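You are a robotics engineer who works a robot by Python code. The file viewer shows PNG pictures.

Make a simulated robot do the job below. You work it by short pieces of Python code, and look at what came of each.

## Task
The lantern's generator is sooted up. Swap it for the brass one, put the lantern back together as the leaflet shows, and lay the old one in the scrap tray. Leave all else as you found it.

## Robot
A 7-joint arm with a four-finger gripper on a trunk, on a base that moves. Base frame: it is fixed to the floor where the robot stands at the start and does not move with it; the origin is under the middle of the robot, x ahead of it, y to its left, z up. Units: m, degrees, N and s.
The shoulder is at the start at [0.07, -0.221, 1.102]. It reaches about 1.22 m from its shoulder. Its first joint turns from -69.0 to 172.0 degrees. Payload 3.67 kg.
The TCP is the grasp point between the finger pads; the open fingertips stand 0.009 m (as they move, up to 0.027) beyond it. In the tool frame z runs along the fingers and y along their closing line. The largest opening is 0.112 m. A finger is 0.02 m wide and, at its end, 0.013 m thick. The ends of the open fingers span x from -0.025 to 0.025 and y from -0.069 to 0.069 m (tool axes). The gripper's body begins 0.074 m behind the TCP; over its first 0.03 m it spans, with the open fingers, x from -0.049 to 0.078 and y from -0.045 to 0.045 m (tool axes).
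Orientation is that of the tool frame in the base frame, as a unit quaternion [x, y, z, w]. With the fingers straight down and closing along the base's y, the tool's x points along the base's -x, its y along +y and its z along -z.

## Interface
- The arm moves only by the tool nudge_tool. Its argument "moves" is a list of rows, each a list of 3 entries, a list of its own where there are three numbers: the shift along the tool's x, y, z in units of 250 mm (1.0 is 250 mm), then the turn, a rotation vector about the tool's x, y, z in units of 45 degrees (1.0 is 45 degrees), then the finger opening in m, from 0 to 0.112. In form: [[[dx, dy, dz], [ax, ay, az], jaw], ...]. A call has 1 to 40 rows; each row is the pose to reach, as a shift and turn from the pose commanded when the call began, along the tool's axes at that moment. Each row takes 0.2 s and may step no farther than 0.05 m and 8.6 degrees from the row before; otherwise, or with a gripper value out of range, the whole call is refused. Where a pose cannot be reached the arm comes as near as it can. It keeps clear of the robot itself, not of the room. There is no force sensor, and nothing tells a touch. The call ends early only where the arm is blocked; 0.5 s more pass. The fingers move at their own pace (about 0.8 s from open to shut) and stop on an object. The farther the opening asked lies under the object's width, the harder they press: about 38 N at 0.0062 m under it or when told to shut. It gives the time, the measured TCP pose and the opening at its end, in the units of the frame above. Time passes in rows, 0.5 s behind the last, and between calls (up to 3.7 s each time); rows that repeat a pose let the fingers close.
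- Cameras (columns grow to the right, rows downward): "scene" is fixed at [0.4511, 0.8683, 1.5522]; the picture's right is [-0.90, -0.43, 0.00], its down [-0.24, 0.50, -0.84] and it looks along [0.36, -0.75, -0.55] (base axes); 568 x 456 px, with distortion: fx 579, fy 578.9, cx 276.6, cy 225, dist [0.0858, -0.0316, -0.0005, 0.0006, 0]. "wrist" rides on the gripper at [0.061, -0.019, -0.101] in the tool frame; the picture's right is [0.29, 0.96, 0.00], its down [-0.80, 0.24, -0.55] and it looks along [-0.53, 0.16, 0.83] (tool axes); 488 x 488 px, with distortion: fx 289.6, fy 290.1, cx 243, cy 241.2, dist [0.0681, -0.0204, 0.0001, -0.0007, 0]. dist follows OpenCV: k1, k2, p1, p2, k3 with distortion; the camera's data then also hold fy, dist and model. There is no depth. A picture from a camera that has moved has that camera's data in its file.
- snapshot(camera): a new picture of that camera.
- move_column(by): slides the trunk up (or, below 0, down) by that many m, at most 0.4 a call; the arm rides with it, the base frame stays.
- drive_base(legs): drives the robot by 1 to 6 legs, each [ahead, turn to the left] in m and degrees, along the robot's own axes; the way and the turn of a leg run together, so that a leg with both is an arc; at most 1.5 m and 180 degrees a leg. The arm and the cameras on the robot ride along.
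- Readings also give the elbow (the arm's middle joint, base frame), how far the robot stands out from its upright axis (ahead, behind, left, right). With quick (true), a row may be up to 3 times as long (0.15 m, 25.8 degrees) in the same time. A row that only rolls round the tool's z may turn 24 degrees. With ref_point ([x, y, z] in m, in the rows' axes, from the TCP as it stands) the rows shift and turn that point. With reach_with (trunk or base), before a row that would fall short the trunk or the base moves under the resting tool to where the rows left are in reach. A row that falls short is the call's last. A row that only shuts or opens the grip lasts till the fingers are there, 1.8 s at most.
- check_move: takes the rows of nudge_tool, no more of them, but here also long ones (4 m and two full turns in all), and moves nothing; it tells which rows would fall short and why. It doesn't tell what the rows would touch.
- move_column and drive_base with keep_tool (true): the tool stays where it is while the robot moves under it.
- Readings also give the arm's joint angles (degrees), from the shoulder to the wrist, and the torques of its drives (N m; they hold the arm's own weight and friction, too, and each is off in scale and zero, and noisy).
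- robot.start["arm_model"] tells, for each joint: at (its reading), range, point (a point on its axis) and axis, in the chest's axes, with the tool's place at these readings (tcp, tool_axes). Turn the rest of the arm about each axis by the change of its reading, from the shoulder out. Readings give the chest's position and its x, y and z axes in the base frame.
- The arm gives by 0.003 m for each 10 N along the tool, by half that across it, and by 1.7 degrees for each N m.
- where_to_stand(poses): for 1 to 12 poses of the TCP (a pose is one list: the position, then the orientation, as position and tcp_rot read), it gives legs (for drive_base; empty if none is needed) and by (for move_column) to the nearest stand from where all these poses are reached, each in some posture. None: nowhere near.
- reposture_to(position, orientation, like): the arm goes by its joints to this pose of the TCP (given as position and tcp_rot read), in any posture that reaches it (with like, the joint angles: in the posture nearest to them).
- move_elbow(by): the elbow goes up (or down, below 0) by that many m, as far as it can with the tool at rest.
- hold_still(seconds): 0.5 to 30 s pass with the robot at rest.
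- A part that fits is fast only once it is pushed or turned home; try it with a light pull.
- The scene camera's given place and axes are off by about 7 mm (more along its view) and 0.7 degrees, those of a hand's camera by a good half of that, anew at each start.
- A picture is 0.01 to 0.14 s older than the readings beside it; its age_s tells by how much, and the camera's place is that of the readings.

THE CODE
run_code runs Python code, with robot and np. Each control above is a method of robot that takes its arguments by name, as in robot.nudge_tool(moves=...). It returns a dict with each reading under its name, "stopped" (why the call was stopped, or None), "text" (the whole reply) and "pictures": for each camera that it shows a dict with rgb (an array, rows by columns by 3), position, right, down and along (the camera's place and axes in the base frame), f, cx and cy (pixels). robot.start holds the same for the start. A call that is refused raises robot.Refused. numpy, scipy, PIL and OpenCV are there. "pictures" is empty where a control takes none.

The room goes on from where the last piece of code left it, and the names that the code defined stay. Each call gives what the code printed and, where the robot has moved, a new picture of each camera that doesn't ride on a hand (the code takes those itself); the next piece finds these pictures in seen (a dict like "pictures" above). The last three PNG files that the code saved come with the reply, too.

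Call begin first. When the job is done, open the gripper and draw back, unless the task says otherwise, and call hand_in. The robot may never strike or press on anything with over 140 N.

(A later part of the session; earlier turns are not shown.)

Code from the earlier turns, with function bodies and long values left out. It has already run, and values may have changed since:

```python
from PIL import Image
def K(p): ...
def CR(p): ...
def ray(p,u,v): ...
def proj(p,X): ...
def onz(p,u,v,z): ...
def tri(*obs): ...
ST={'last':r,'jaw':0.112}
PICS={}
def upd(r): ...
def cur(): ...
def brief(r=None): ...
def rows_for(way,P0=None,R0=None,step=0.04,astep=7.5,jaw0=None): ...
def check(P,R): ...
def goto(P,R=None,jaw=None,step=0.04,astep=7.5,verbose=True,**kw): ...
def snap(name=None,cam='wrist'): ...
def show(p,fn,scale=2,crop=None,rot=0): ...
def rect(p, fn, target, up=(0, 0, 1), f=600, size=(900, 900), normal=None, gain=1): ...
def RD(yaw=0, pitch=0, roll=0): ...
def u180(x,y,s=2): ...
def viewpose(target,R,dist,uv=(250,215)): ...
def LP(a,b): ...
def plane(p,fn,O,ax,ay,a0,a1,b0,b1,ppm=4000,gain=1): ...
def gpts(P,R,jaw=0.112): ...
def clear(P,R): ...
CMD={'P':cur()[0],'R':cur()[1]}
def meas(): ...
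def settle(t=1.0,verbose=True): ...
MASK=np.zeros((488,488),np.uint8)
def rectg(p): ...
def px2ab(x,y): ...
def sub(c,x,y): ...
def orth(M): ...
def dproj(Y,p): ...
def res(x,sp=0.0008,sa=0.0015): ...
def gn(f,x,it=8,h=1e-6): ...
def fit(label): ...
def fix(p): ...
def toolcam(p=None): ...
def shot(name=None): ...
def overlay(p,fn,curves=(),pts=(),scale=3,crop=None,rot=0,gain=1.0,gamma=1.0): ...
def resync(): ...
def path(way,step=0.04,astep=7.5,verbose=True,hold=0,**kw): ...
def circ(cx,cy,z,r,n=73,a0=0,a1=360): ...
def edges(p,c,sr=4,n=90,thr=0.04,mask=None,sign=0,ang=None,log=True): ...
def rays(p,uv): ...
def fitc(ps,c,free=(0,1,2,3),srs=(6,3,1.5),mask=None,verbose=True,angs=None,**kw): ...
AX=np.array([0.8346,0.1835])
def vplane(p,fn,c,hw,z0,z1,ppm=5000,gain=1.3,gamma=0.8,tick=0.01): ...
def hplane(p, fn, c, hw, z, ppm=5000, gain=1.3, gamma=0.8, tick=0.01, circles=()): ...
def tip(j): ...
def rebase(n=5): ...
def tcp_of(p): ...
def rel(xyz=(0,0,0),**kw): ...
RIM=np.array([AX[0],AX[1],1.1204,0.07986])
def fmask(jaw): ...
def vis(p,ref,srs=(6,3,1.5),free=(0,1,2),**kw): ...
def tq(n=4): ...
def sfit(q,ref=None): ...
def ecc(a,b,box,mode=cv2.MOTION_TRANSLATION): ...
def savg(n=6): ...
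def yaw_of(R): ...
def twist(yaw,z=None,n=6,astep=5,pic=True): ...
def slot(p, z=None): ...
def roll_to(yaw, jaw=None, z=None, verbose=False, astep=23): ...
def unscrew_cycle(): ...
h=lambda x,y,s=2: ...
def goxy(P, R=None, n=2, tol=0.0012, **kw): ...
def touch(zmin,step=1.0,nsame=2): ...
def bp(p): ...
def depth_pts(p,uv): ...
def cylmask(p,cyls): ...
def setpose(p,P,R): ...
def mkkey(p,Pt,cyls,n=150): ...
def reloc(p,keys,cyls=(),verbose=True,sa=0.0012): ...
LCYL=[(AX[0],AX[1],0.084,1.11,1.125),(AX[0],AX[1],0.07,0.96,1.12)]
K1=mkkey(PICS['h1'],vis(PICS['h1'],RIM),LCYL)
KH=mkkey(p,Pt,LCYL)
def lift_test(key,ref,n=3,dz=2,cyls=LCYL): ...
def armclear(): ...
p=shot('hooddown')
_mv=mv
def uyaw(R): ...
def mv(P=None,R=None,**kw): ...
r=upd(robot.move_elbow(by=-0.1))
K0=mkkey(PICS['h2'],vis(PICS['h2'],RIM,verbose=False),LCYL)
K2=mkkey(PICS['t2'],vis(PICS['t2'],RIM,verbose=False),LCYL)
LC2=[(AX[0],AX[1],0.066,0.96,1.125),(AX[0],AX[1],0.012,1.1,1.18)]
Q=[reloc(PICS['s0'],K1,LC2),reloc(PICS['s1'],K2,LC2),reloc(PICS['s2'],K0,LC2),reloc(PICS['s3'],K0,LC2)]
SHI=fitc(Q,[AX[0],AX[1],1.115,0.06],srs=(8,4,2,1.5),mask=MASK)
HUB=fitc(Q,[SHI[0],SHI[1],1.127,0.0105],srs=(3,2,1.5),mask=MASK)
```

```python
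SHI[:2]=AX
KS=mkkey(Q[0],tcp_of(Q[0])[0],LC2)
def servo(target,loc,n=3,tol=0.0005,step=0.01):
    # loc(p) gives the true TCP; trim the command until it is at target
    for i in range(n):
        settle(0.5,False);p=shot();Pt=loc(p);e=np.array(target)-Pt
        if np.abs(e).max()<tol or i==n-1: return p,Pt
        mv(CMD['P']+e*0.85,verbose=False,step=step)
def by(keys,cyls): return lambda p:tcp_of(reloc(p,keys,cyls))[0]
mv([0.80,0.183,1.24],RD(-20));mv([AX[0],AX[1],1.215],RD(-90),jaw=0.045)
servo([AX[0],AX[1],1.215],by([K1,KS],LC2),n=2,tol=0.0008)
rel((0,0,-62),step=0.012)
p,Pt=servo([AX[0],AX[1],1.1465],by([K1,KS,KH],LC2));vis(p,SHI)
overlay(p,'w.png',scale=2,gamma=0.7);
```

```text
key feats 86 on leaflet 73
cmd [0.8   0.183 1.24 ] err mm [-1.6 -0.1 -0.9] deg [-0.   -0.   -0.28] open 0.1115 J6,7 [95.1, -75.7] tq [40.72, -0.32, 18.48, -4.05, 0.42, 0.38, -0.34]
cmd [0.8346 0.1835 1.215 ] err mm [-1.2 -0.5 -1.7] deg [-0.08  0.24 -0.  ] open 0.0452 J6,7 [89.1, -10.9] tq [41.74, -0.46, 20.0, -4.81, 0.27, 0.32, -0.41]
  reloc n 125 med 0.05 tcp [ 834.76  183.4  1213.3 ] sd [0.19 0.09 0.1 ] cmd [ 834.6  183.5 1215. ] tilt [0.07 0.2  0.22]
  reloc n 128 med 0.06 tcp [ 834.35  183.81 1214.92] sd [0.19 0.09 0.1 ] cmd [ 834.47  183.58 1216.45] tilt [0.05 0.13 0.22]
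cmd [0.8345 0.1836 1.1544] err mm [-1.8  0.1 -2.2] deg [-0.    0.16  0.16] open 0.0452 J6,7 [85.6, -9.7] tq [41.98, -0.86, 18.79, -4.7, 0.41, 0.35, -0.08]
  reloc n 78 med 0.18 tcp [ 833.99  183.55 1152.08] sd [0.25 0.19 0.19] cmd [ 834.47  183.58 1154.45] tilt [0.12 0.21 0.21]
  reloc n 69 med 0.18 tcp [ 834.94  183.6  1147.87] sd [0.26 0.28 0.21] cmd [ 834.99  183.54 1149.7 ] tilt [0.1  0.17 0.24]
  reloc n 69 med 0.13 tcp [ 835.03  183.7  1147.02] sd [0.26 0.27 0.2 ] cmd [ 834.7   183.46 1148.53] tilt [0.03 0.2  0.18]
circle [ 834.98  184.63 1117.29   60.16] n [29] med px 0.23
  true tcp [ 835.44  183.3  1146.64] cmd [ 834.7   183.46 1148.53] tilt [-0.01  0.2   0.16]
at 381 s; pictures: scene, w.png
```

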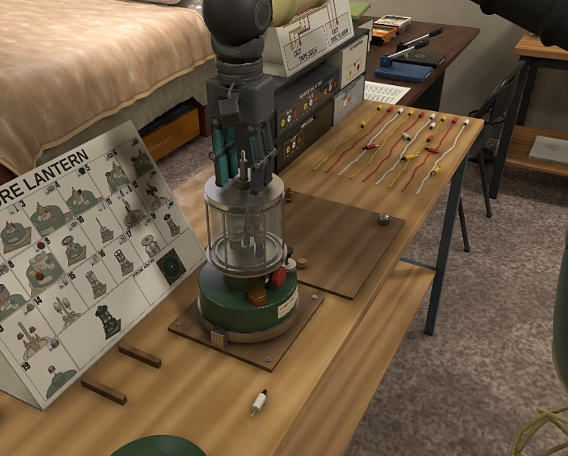

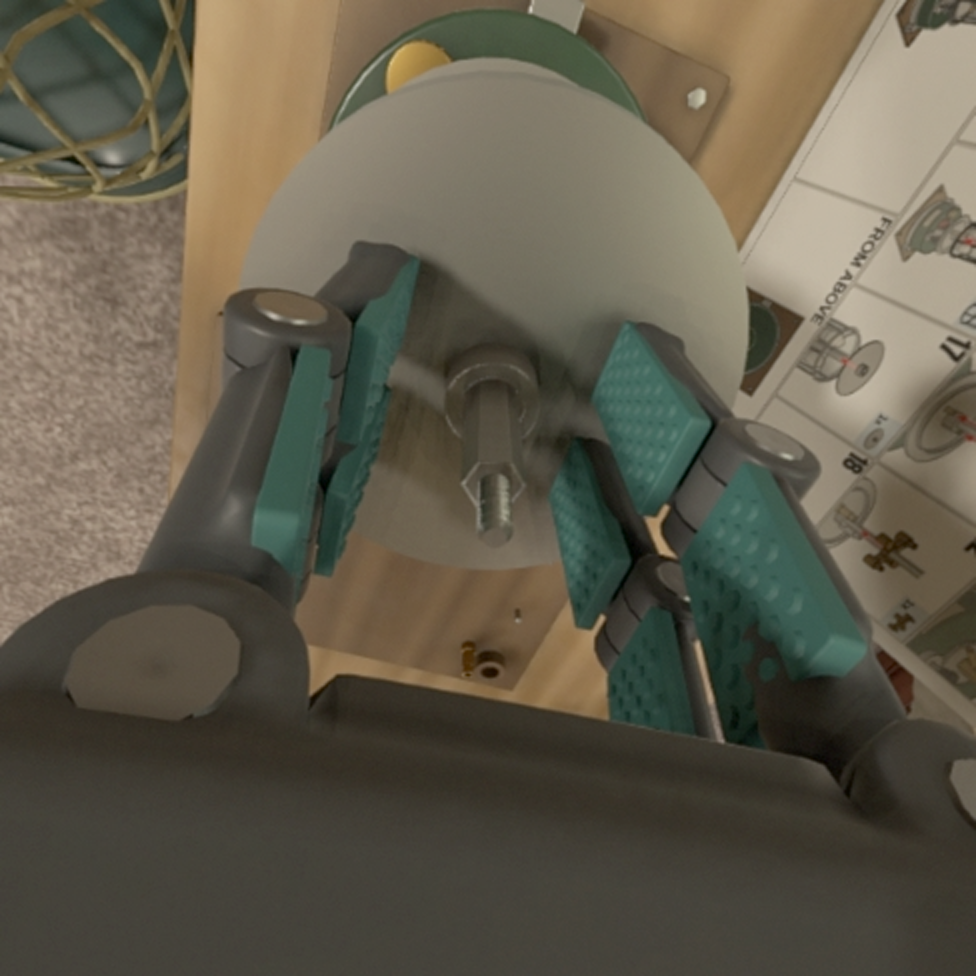

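```python
rel((-0.5,0,-0.5),verbose=False);mv(jaw=0.013,hold=3);settle(0.5);p=shot('sg');Pt=vis(p,SHI);KSG=mkkey(p,Pt,LC2);SS=savg(4)
q=lift_test(KSG,SHI,cyls=LC2)
```

```text
cmd [0.8342 0.1835 1.148 ] err mm [ 0.5 -0.4 -2.1] deg [0.08 0.08 0.16] open 0.0183 J6,7 [85.1, -9.6] tq [42.89, -1.82, 18.38, -3.61, 0.5, 0.21, -0.2]
   settled err [ 0.5 -0.3 -2.1] [0.08 0.08 0.16] open 0.0183
circle [ 832.68  183.19 1117.55   60.16] n [26] med px 0.14
  true tcp [ 835.    183.3  1145.82] cmd [ 834.2   183.46 1148.03] tilt [0.08 0.09 0.14]
key feats 43 on leaflet 41
  reloc n 42 med 0.05 tcp [ 834.95  183.7  1147.46] sd [0.24 0.26 0.18] cmd [ 834.2   183.46 1150.03] tilt [0.03 0.1  0.15]
circle [ 834.57  183.77 1118.55   60.16] n [23] med px 0.1
   tq 43.64 open 0.0183
  reloc n 43 med 0.05 tcp [ 835.26  183.47 1148.72] sd [0.24 0.25 0.18] cmd [ 834.2   183.46 1152.03] tilt [0.08 0.13 0.19]
circle [ 834.88  183.57 1119.71   60.16] n [23] med px 0.12
   tq 43.42 open 0.0183
  reloc n 43 med 0.05 tcp [ 835.43  183.36 1151.54] sd [0.25 0.23 0.16] cmd [ 834.2   183.46 1154.03] tilt [0.14 0.12 0.2 ]
circle [ 835.09  183.51 1122.52   60.16] n [24] med px 0.15
   tq 42.9 open 0.0183
at 385 s; pictures: scene
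```

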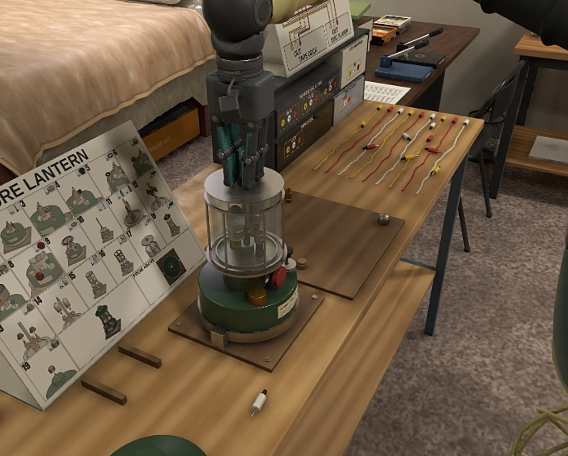

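```python
for dz in (15,20,20,20):
    rel((0,0,dz),step=0.006,verbose=False);p=shot();q=reloc(p,[KSG,KS,K1],LC2+[(AX[0],AX[1],0.064,1.1,CMD['P'][2]-0.025)]);print(ST['last']['joint torques'][0],p['jaw'])
rel((0,0,35));s=savg(3);overlay(s,'s.png',scale=5,crop=(170,60,320,290),gamma=0.7);
```

```text
reloc n 115 med 0.20 tcp [ 834.22  184.01 1166.07] sd [0.26 0.18 0.17] cmd [ 834.2   183.46 1169.03] tilt [0.03 0.06 0.21]
40.89 0.0183
  reloc n 129 med 0.10 tcp [ 834.48  183.87 1186.25] sd [0.24 0.15 0.12] cmd [ 834.2   183.46 1189.03] tilt [0.09 0.12 0.23]
42.2 0.0183
  reloc n 137 med 0.08 tcp [ 834.34  184.17 1207.42] sd [0.22 0.12 0.11] cmd [ 834.2   183.46 1209.03] tilt [0.09 0.13 0.24]
42.09 0.0183
  reloc n 130 med 0.07 tcp [ 833.71  184.18 1227.06] sd [0.24 0.16 0.13] cmd [ 834.2   183.46 1229.03] tilt [0.07 0.15 0.22]
42.06 0.0183
cmd [0.8342 0.1835 1.264 ] err mm [-2.5  1.2  1.3] deg [-0.    0.16  0.16] open 0.0183 J6,7 [92.2, -11.8] tq [40.14, -0.66, 18.52, -5.95, 0.59, 0.26, -0.25]
at 390 s; pictures: scene, s.png
```

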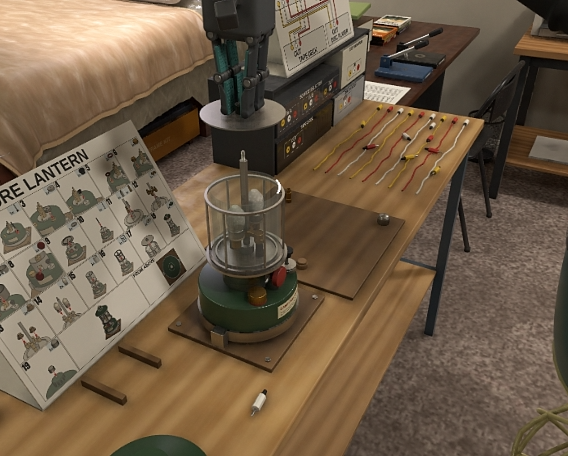

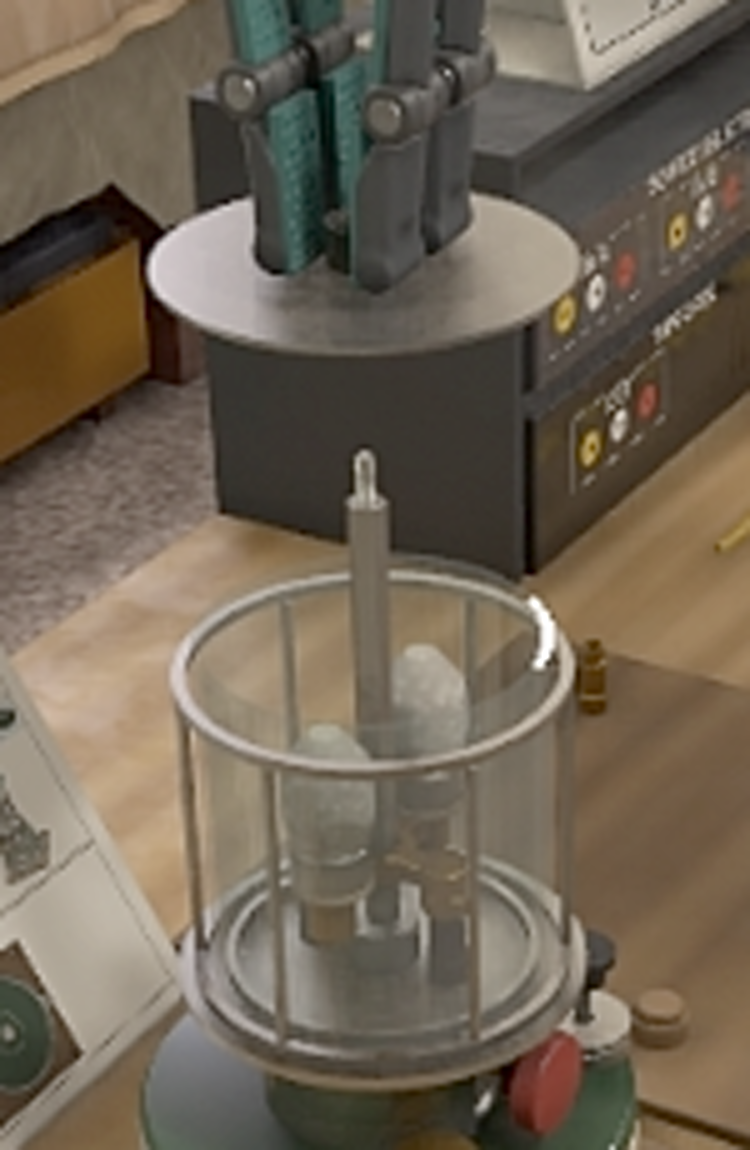

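```python
mv([0.95,-0.10,1.25]);mv([1.075,-0.20,1.05]);settle(0.5);p=shot('sp');overlay(p,'w.png',scale=2,gamma=0.7,curves=[circ(1.075,-0.2,0.86,0.06)]);print(ST['last']['elbow'])
```

```text
cmd [ 0.95 -0.1   1.25] err mm [-2.6 -0.5 -1.1] deg [0.08 0.24 0.16] open 0.0183 J6,7 [98.2, -41.9] tq [40.16, -8.35, 20.43, -2.85, 0.47, 0.43, -0.33]
cmd [ 1.075 -0.2    1.05 ] err mm [-1.9  1.2 -2.6] deg [0.16 0.32 0.16] open 0.0183 J6,7 [85.0, -59.3] tq [48.44, -2.96, 19.57, -2.15, 0.45, 0.23, -0.34]
   settled err [-1.8  1.1 -2.7] [0.16 0.32 0.16] open 0.0183
[0.6425, -0.4124, 1.3088]
at 395 s; pictures: scene, w.png
```

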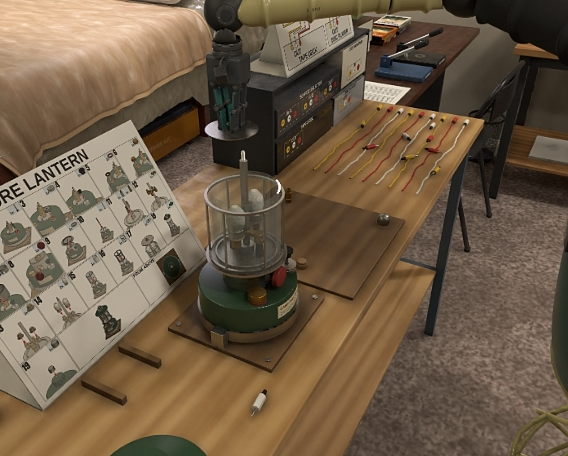

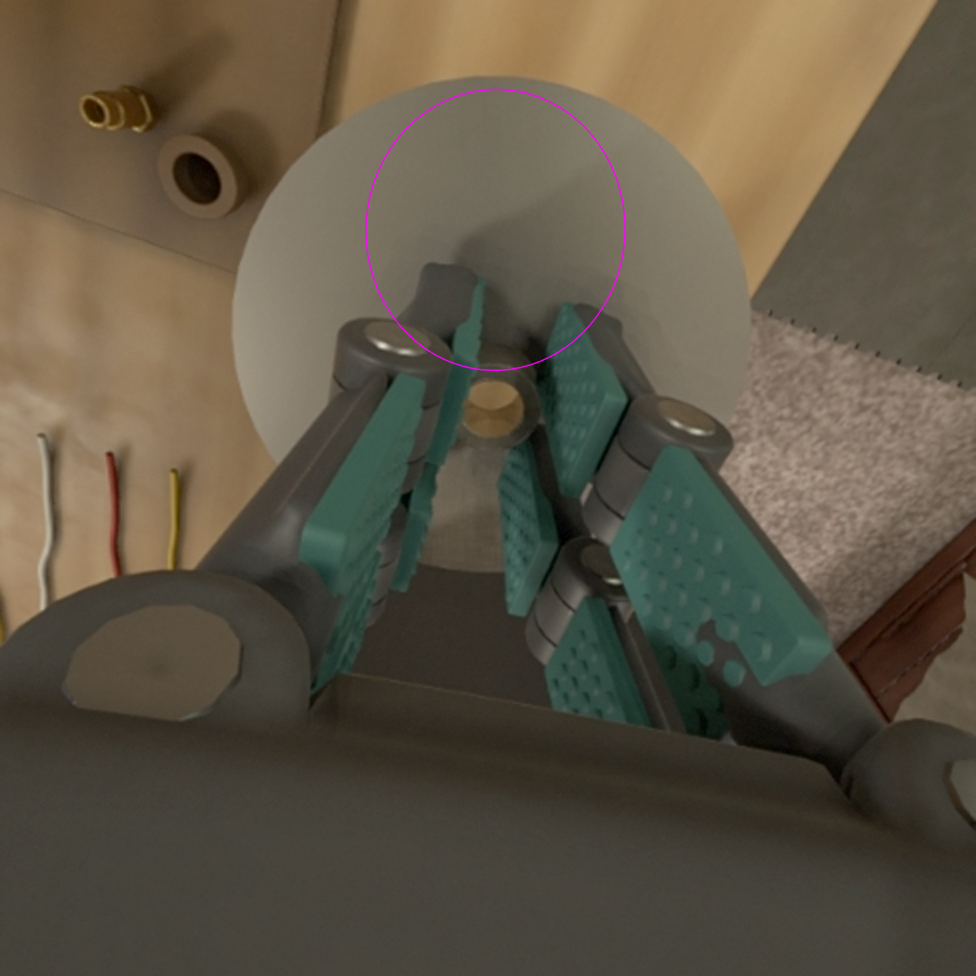

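```python
goxy([1.085,-0.195,0.903],step=0.025);ok=touch(0.884,step=1.5)
assert ok
rel((0,0,2.5),verbose=False);mv(jaw=0.045,hold=3);rel((0,0,20),step=0.01);settle(0.5);p=shot('shdown')
SHP=fitc([p],[1.085,-0.195,0.862,SHI[3]],free=(0,1,2),mask=fmask(p['jaw']));print(tcp_of(p)[0])
mv([1.05,-0.18,1.1]);mv([0.93,-0.05,1.24],jaw=0.112)
LC3=[(AX[0],AX[1],0.068,0.96,1.125),(AX[0],AX[1],0.012,1.1,1.18)]
mv([AX[0],AX[1],1.20],RD(-90));settle(0.5,False);c0=reloc(shot('c0'),[K1,KS],LC3)
mv([AX[0],AX[1],1.20],RD(0));settle(0.5,False);c1=reloc(shot('c1'),[K0],LC3)
mv([0.74,0.18,1.17],RD(0,25));settle(0.5,False);c2=reloc(shot('c2'),[K0],LC3)
Image.fromarray(np.hstack([overlay(q,None,scale=3.5,gamma=0.7,crop=(120,0,370,290)) for q in (c0,c2)])).save('w.png')
```

```text
at [ 1.0855 -0.1956  0.903 ] cmd [ 1.0876 -0.1964  0.9048] J [88.8, 46.4, 75.2, 74.7, 93.6, 74.9, -60.8]
contact [(903.3, 900.3, 49.24), (901.8, 900.0, 48.39), (900.3, 897.8, 49.78), (898.8, 897.6, 48.57), (897.3, 894.6, 48.08), (895.8, 894.5, 48.34), (894.3, 892.8, 48.9), (892.8, 892.1, 47.26), (891.3, 891.0, 46.04), (889.8, 891.0, 41.52), (888.3, 891.0, 37.42)]
cmd [ 1.0876 -0.1964  0.8908] err mm [-2.1 -0.3 -2.6] deg [0.08 0.08 0.16] open 0.0451 J6,7 [73.7, -60.9] tq [46.83, 1.82, 20.17, 0.31, 0.41, 0.37, -0.25]
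cmd [ 1.0876 -0.1964  0.9108] err mm [-2.3 -0.2 -1.3] deg [0.24 0.24 0.16] open 0.0451 J6,7 [75.0, -60.7] tq [46.45, 0.28, 19.22, -1.1, 0.41, 0.35, -0.37]
   settled err [-2.2 -0.2 -1.4] [0.24 0.24 0.16] open 0.0451
circle [1091.44 -196.3   862.54   60.16] n [33] med px 0.07
[ 1.0857 -0.1971  0.9097]
cmd [ 1.05 -0.18  1.1 ] err mm [-0.7 -0.4 -3.3] deg [0.24 0.24 0.16] open 0.0451 J6,7 [88.0, -55.9] tq [46.41, -3.91, 19.72, -3.65, 0.51, 0.53, -0.36]
cmd [ 0.93 -0.05  1.24] err mm [-0.8 -1.4  1. ] deg [0.16 0.16 0.16] open 0.1122 J6,7 [96.7, -36.1] tq [39.48, -6.94, 19.92, -3.49, 0.27, 0.13, -0.4]
cmd [0.8346 0.1835 1.2   ] err mm [ 1.4 -0.2 -2.9] deg [0.16 0.16 0.16] open 0.1122 J6,7 [88.3, -11.0] tq [40.75, -0.3, 19.52, -4.8, 0.28, 0.27, -0.17]
  reloc n 123 med 0.06 tcp [ 836.12  182.78 1197.17] sd [0.19 0.09 0.1 ] cmd [ 834.6  183.5 1200. ] tilt [0.26 0.09 0.26]
cmd [0.8346 0.1835 1.2   ] err mm [-0.1  1.3 -0.7] deg [-0.   -0.11 -0.  ] open 0.1122 J6,7 [94.0, -98.9] tq [41.09, -0.07, 19.59, -1.73, 0.27, 0.54, -0.3]
  reloc n 97 med 0.10 tcp [ 834.38  185.2  1199.24] sd [0.14 0.12 0.07] cmd [ 834.6  183.5 1200. ] tilt [ 0.16 -0.03  0.1 ]
cmd [0.74 0.18 1.17] err mm [-0.7  1.6  0.6] deg [ 0.47  0.18 -0.01] open 0.1122 J6,7 [90.1, -76.8] tq [36.18, -2.86, 15.81, -4.46, -0.3, 0.49, -0.29]
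  reloc n 30 med 0.11 tcp [ 738.12  182.39 1169.78] sd [0.31 0.26 0.32] cmd [ 740.  180. 1170.] tilt [0.33 0.02 0.09]
at 420 s; pictures: scene, w.png
```

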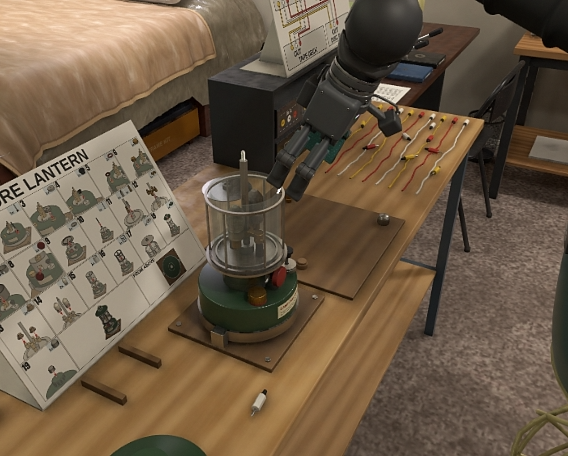

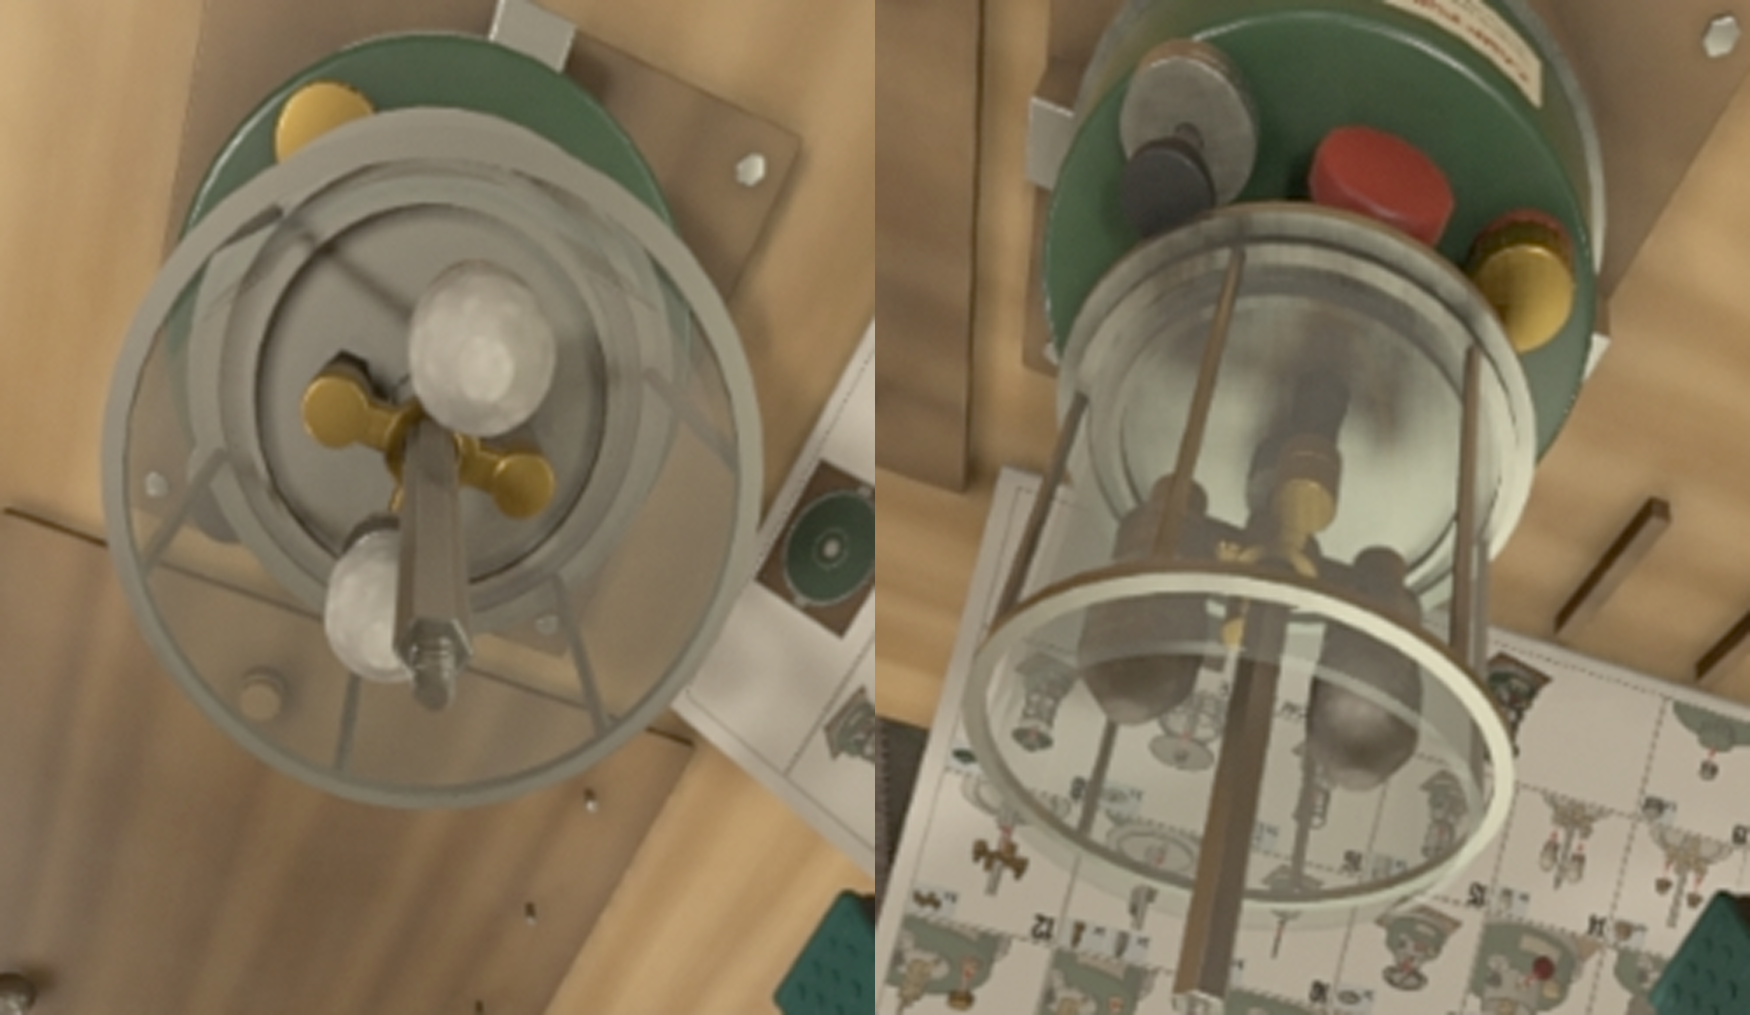

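```python
CS=[c0,c1,c2]
a=fitc(CS,[AX[0],AX[1],1.107,0.0625],free=(2,3),srs=(3,2,1.2),mask=MASK)
b=fitc(CS,[AX[0],AX[1],a[2],0.058],free=(3,),srs=(2,1.2),mask=MASK)
CAGE=a
vplane(c2,'w.png',AX,0.08,0.94,1.16,5500)
Image.fromarray(np.hstack([hplane(q,None,AX,0.075,a[2],ppm=6000) for q in (c0,c1)])).save('l.png')
```

```text
circle [ 834.6   183.5  1104.62   61.27] n [51, 63, 62] med px 0.43
circle [ 834.6   183.5  1104.62   57.23] n [74, 71, 80] med px 0.33
at 420 s; pictures: w.png, l.png
```

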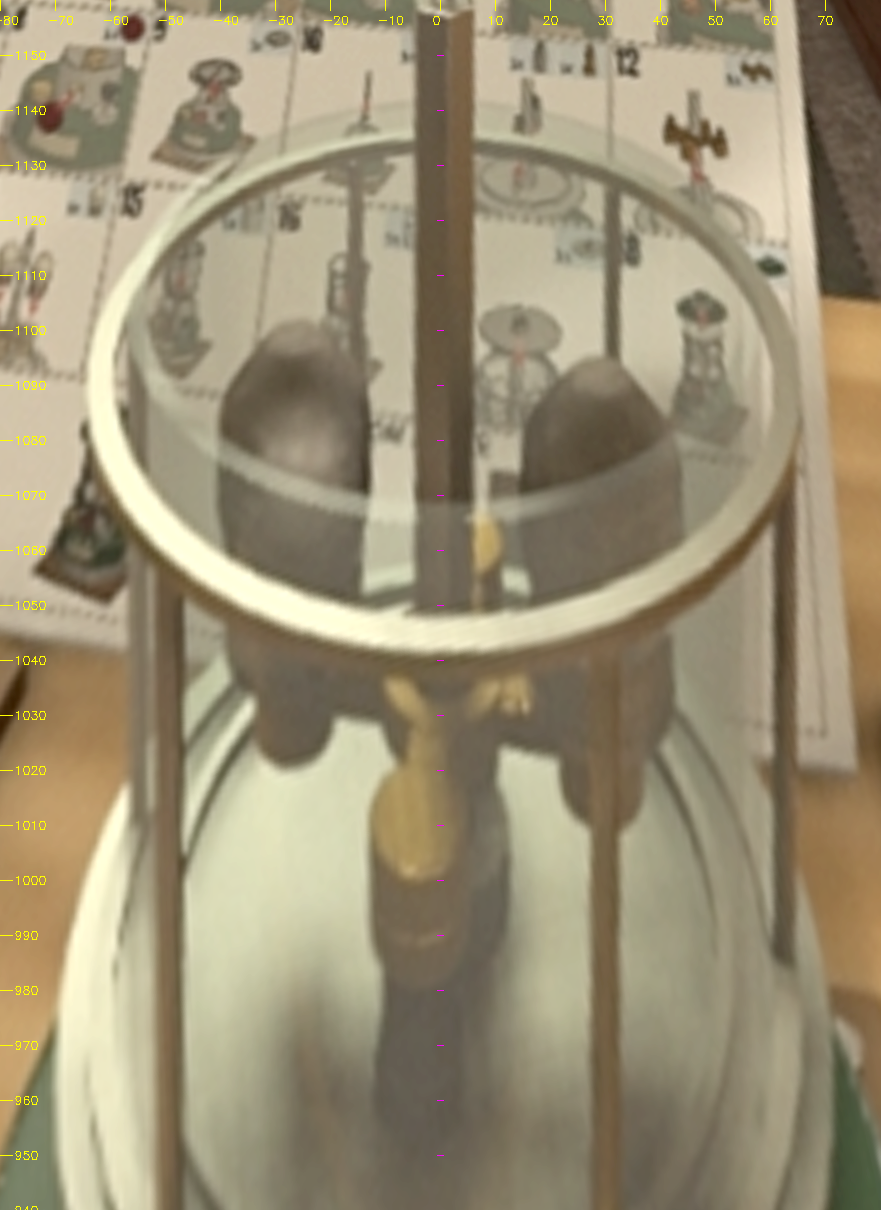

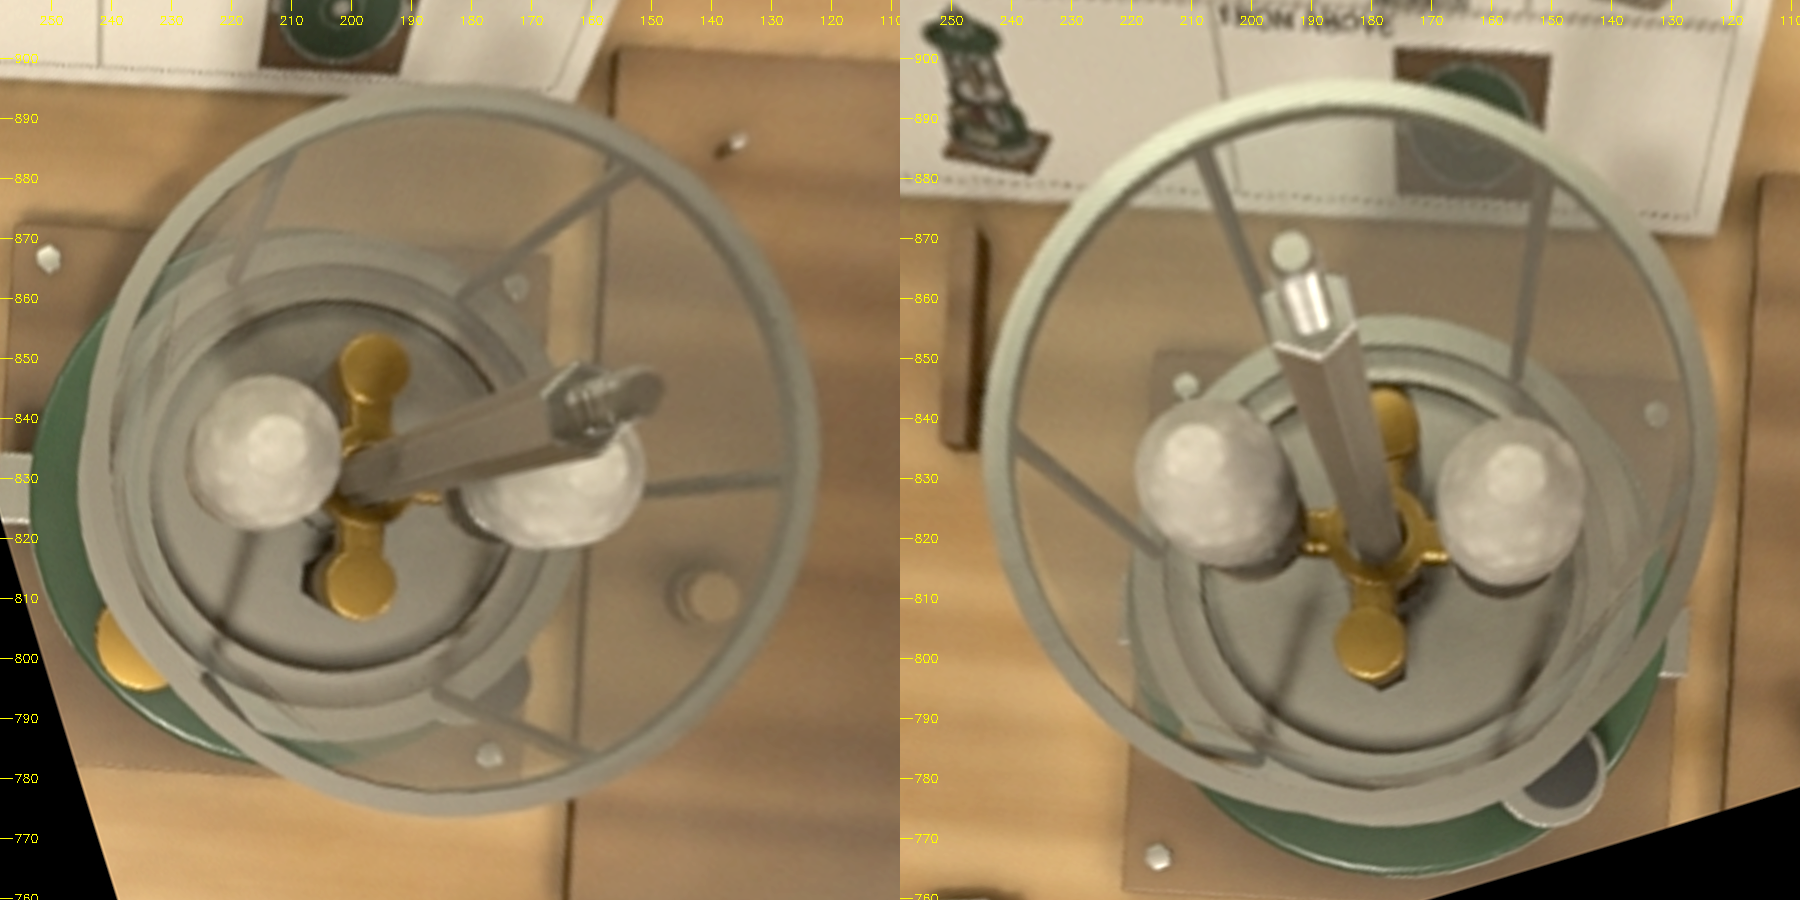

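```python
o=c2['position'];d=np.linalg.norm(AX-o[:2]);print(o,d)
def solve_rz(zn,zf):
    # near and far edge as read on the axis plane
    sn=(o[2]-zn)/d;sf=(o[2]-zf)/d;r=d*(sn-sf)/(sn+sf);return r,o[2]-sn*(d-r)
print('glass',solve_rz(1.0655,1.142),'cage',solve_rz(1.0415,1.1365))
GL=fitc([c2],[AX[0],AX[1],1.1155,0.0545],free=(2,3),srs=(1.5,1.0),thr=0.012)
TR=fitc([c0,c1,c2],[AX[0],AX[1],0.995,0.047],free=(2,3),srs=(5,3,1.5),thr=0.02)
TO=fitc([c0,c1,c2],[AX[0],AX[1],0.99,0.066],free=(2,3),srs=(4,3,1.5),thr=0.02)
bars=[np.array([[AX[0]+0.0592*np.cos(np.radians(t)),AX[1]+0.0592*np.sin(np.radians(t)),z] for z in(0.995,1.102)]) for t in np.arange(-33,300,60)]
Image.fromarray(np.hstack([overlay(q,None,curves=[circ(*GL),circ(*TR),circ(*TO)]+bars,scale=3.5,gamma=0.7,crop=(120,0,370,290)) for q in (c0,c2)])).save('w.png')
```

```text
[0.6445 0.1634 1.2369] 0.19121185716493785
glass (np.float64(0.054924392460025465), np.float64(1.1147370697494652)) cage (np.float64(0.061405093976533674), np.float64(1.1042539806219727))
circle [ 834.6   183.5  1115.79   53.48] n [69] med px 0.22
circle [ 834.6   183.5  1001.64   47.73] n [80, 66, 51] med px 0.23
circle [834.6  183.5  996.    66.14] n [59, 70, 58] med px 0.29
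at 420 s; pictures: w.png
```

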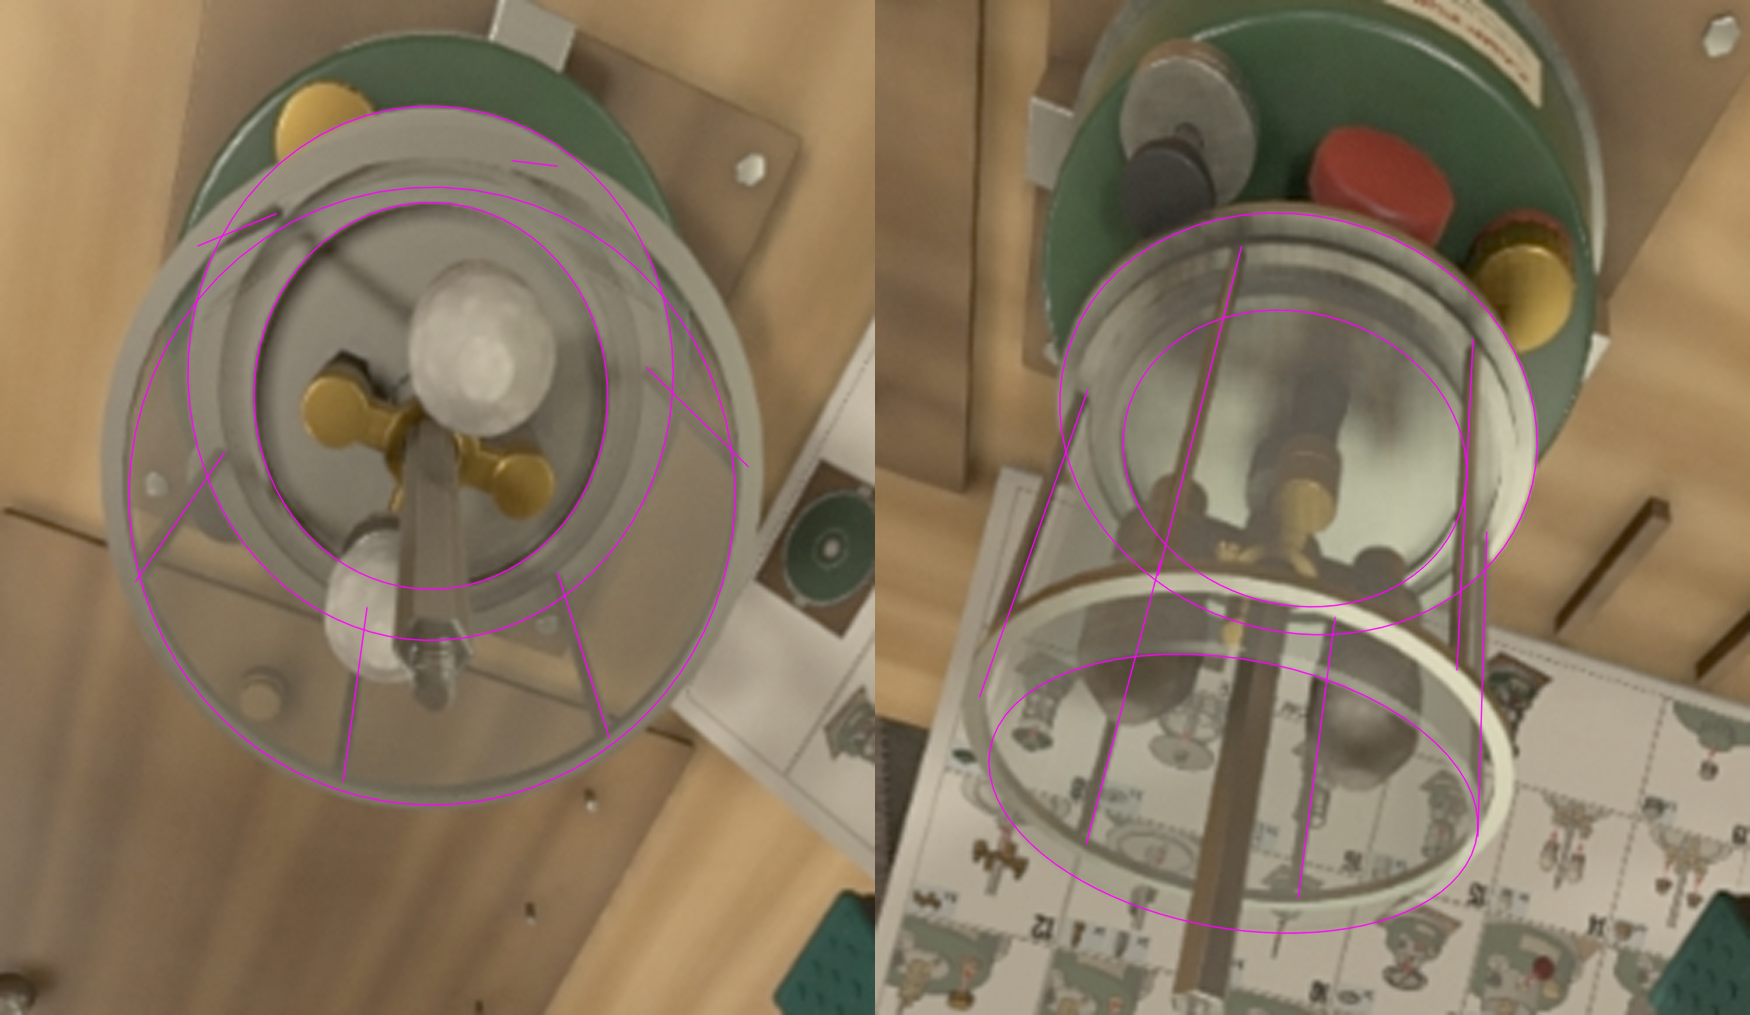

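```python
def RS(az,pitch=90): return RD(az,pitch,180)
def uv2(az): return np.array([np.cos(np.radians(az)),np.sin(np.radians(az)),0])
mv([0.78,0.0,1.25],RD(-30,10));mv([0.82,-0.06,1.22],RD(-93))
Rc=RS(87,82);print(Rc.as_matrix().round(2))
def chk(way):
    P0,R0=CMD['P'],CMD['R']
    rows=[[list(map(float,R0.inv().apply(np.array(P)-P0)/0.25)),list(map(float,(R0.inv()*R).as_rotvec(degrees=True)/45)),ST['jaw']] for P,R in way]
    print(robot.check_move(moves=rows)['text'])
A3=np.r_[AX,0]
chk([(A3-0.13*uv2(87)+[0,0,1.12],Rc),(A3-0.033*uv2(87)+[0,0,1.07],Rc),(A3-0.033*uv2(87)+[0,0,1.28],Rc),([1.0,-0.05,1.25],RS(10,82)),([1.043,-0.065,0.934],RS(10,82))])
```

```text
cmd [ 0.78 -0.    1.25] err mm [ 0.4  1.4 -2.5] deg [0.46 0.13 0.  ] open 0.1122 J6,7 [99.0, -75.3] tq [33.47, -5.6, 16.8, -4.93, -0.02, 0.39, -0.28]
cmd [ 0.82 -0.06  1.22] err mm [-0.1 -0.6 -1.1] deg [0.08 0.08 0.08] open 0.1122 J6,7 [96.5, -24.5] tq [34.26, -9.02, 18.38, -6.05, 0.25, 0.52, -0.48]
[[ 0.01  1.    0.05]
 [ 0.14 -0.05  0.99]
 [ 0.99  0.   -0.14]]
every row is in reach
at 424 s; pictures: scene
```

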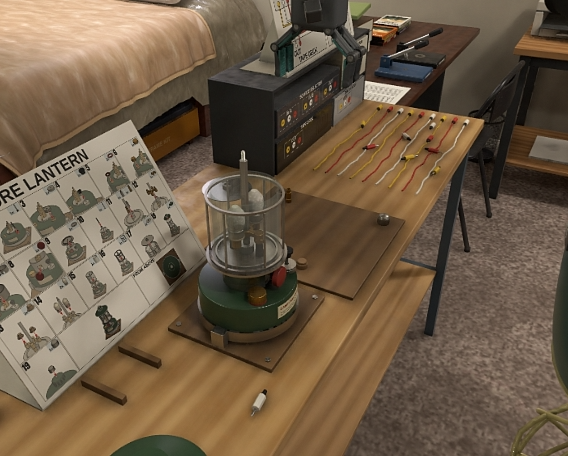

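```python
mv=_mv
mv(A3-0.16*uv2(87)+[0,0,1.17],Rc);print(ST['last']['joint angles'],ST['last']['elbow'])
goxy(A3-0.13*uv2(87)+[0,0,1.085],Rc);settle(0.5,False);p=shot('g0');print(ST['last']['elbow'])
overlay(p,'w.png',curves=[circ(*CAGE),circ(*TO)]+bars,scale=2.5,gamma=0.7);
```

```text
cmd [0.8262 0.0237 1.17  ] err mm [ 0.9 -0.1 -0.8] deg [ 0.19 -0.11 -0.21] open 0.1122 J6,7 [38.7, -83.1] tq [28.23, 7.69, 19.99, 2.29, 1.31, 0.36, -0.13]
[74.1, 72.6, 100.4, 120.0, 163.2, 38.7, -83.1] [0.4687, -0.529, 1.2182]
at [0.8289 0.0545 1.0838] cmd [0.8278 0.0537 1.085 ] J [56.5, 67.3, 110.9, 118.2, 155.3, 36.5, -84.8]
[0.4851, -0.5086, 1.1506]
at 429 s; pictures: scene, w.png
```

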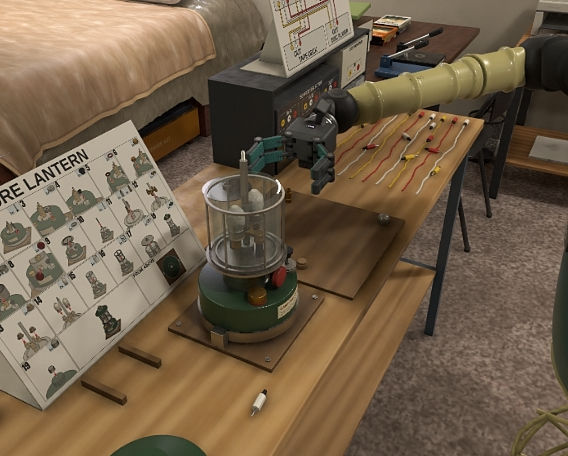

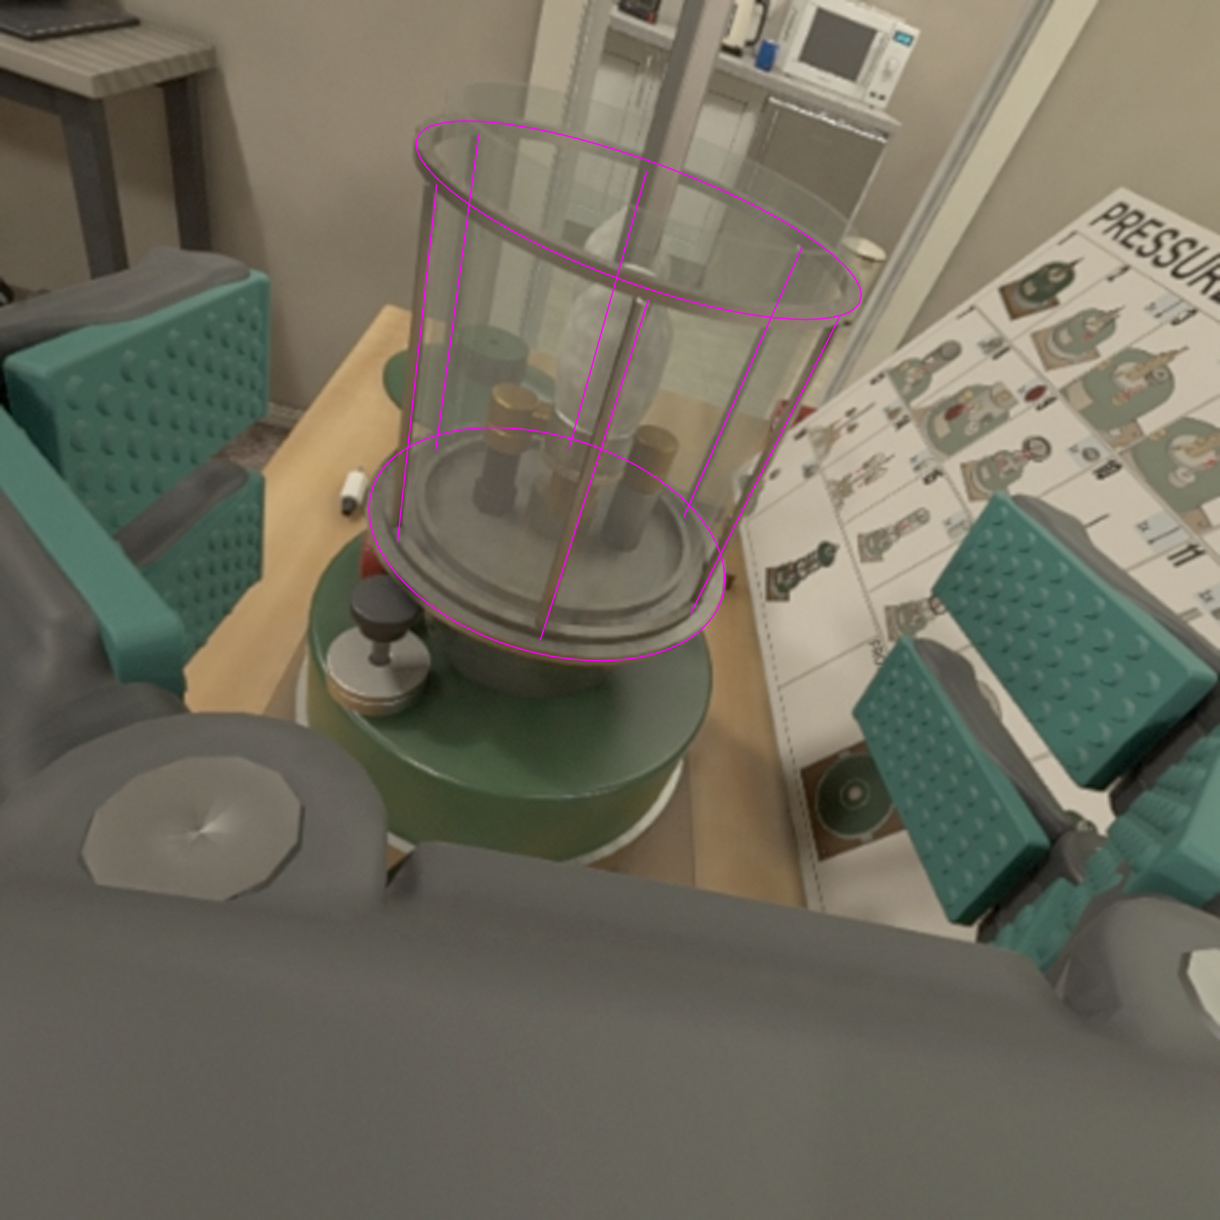

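```python
TANK=fitc([c0,c1,c2],[AX[0],AX[1],0.94,0.078],free=(2,3),srs=(6,3,1.5),thr=0.03,mask=MASK)
for c in (CAGE,TO,TR,TANK): fitc([p],c,free=(0,1,2),srs=(4,2,1.2),mask=MASK,thr=0.02)
q=reloc(p,[K0],LC3);q1=reloc(p,[K1,KS],LC3);print(tcp_of(p)[0])
overlay(q,'w.png',curves=[circ(*CAGE),circ(*TO),circ(*TR),circ(*GL),circ(*TANK)]+bars,scale=4,gamma=0.7,crop=(110,20,370,330));
```

```text
circle [834.6  183.5  942.26  81.96] n [44, 53, 59] med px 0.6
circle [ 834.57  177.96 1105.63   61.27] n [33] med px 0.29
circle [832.68 181.58 995.82  66.14] n [59] med px 0.44
circle [ 833.    176.66 1006.     47.73] n [59] med px 0.28
circle [833.4  181.44 946.23  81.96] n [53] med px 0.14
  reloc n 47 med 0.12 tcp [ 829.34   55.59 1082.06] sd [0.3  0.16 0.23] cmd [ 827.8    53.68 1085.  ] tilt [ 0.25 -0.15 -0.06]
reloc failed 2
[0.8282 0.0555 1.0844]
at 429 s; pictures: w.png
```

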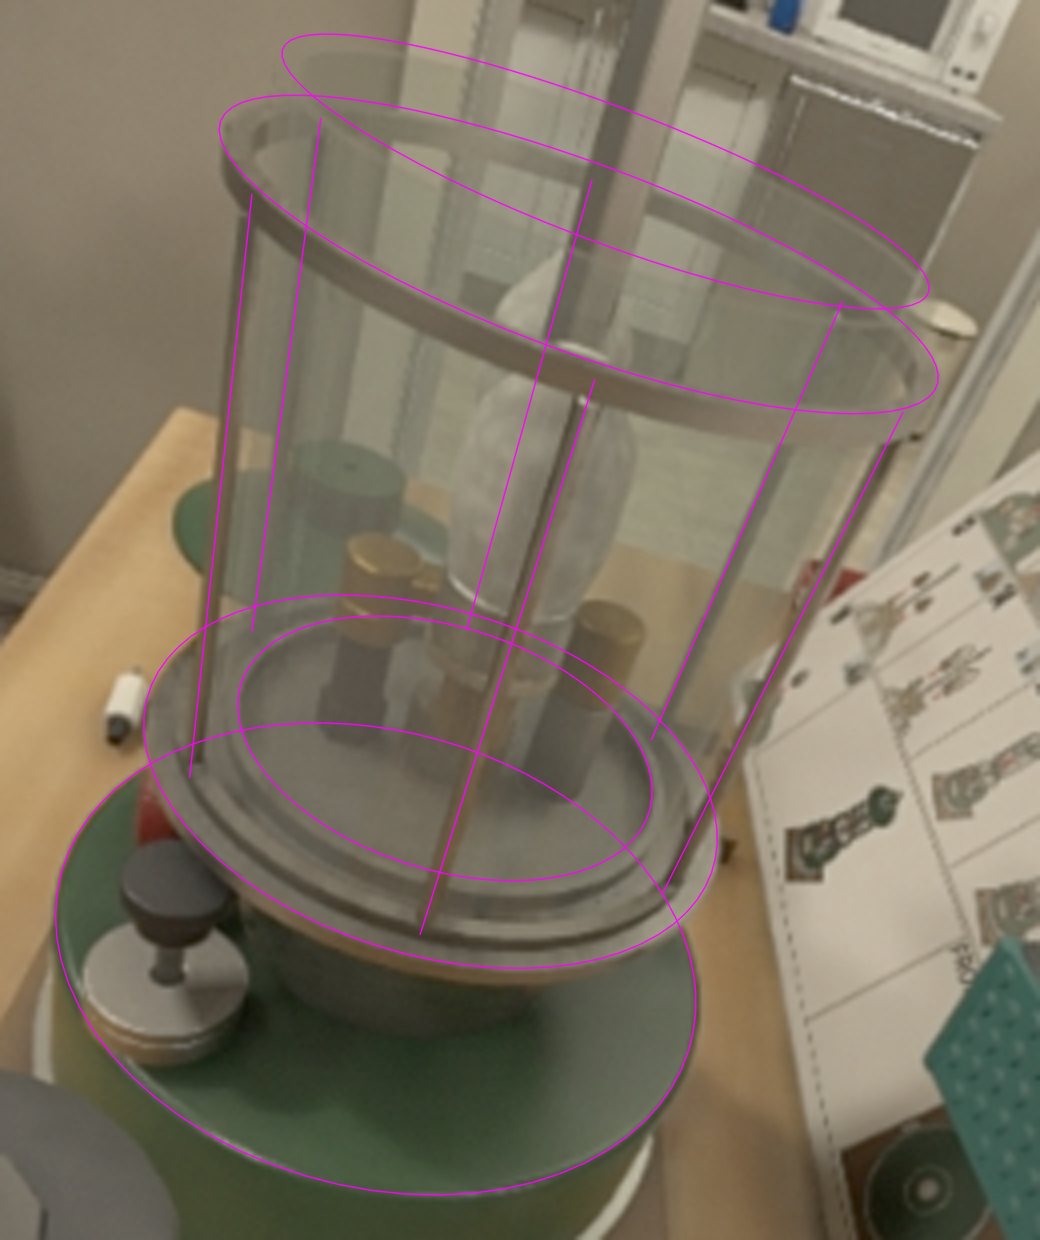

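```python
KG=mkkey(q,tcp_of(q)[0],LC3)
Rc=RS(86.5,86);dC=uv2(86.5)
mv(A3-0.075*dC+[0,0,1.070],Rc,step=0.015)
p,Pt=servo(A3-0.056*dC+[0,0,1.0685],by([KG,K0],LC3));q=reloc(p,[KG,K0],LC3)
overlay(q,'w.png',curves=[circ(*CAGE),circ(*TO)]+bars,scale=2.5,gamma=0.7);print(ST['last']['joint angles'])
```

```text
key feats 122 on leaflet 112
cmd [0.83   0.1086 1.07  ] err mm [-0.9  1.3 -0.3] deg [ 0.22 -0.02 -0.05] open 0.1122 J6,7 [32.0, -83.1] tq [28.75, 16.07, 19.39, 7.55, 1.48, 0.36, -0.38]
  reloc n 61 med 0.08 tcp [ 830.07  110.35 1068.52] sd [0.2  0.14 0.19] cmd [ 830.02  108.64 1070.  ] tilt [ 0.24 -0.05 -0.31]
  reloc n 40 med 0.11 tcp [ 830.88  124.37 1067.66] sd [0.27 0.19 0.25] cmd [ 830.97  123.3  1069.99] tilt [ 0.21  0.02 -0.32]
  reloc n 35 med 0.10 tcp [ 831.59  126.87 1068.72] sd [0.25 0.2  0.25] cmd [ 831.22  126.05 1070.7 ] tilt [ 0.21 -0.02 -0.31]
  reloc n 35 med 0.10 tcp [ 831.59  126.87 1068.72] sd [0.25 0.2  0.25] cmd [ 831.22  126.05 1070.7 ] tilt [ 0.21 -0.02 -0.31]
[50.2, 59.3, 115.8, 118.6, 149.6, 30.5, -81.7]
at 433 s; pictures: scene, w.png
```

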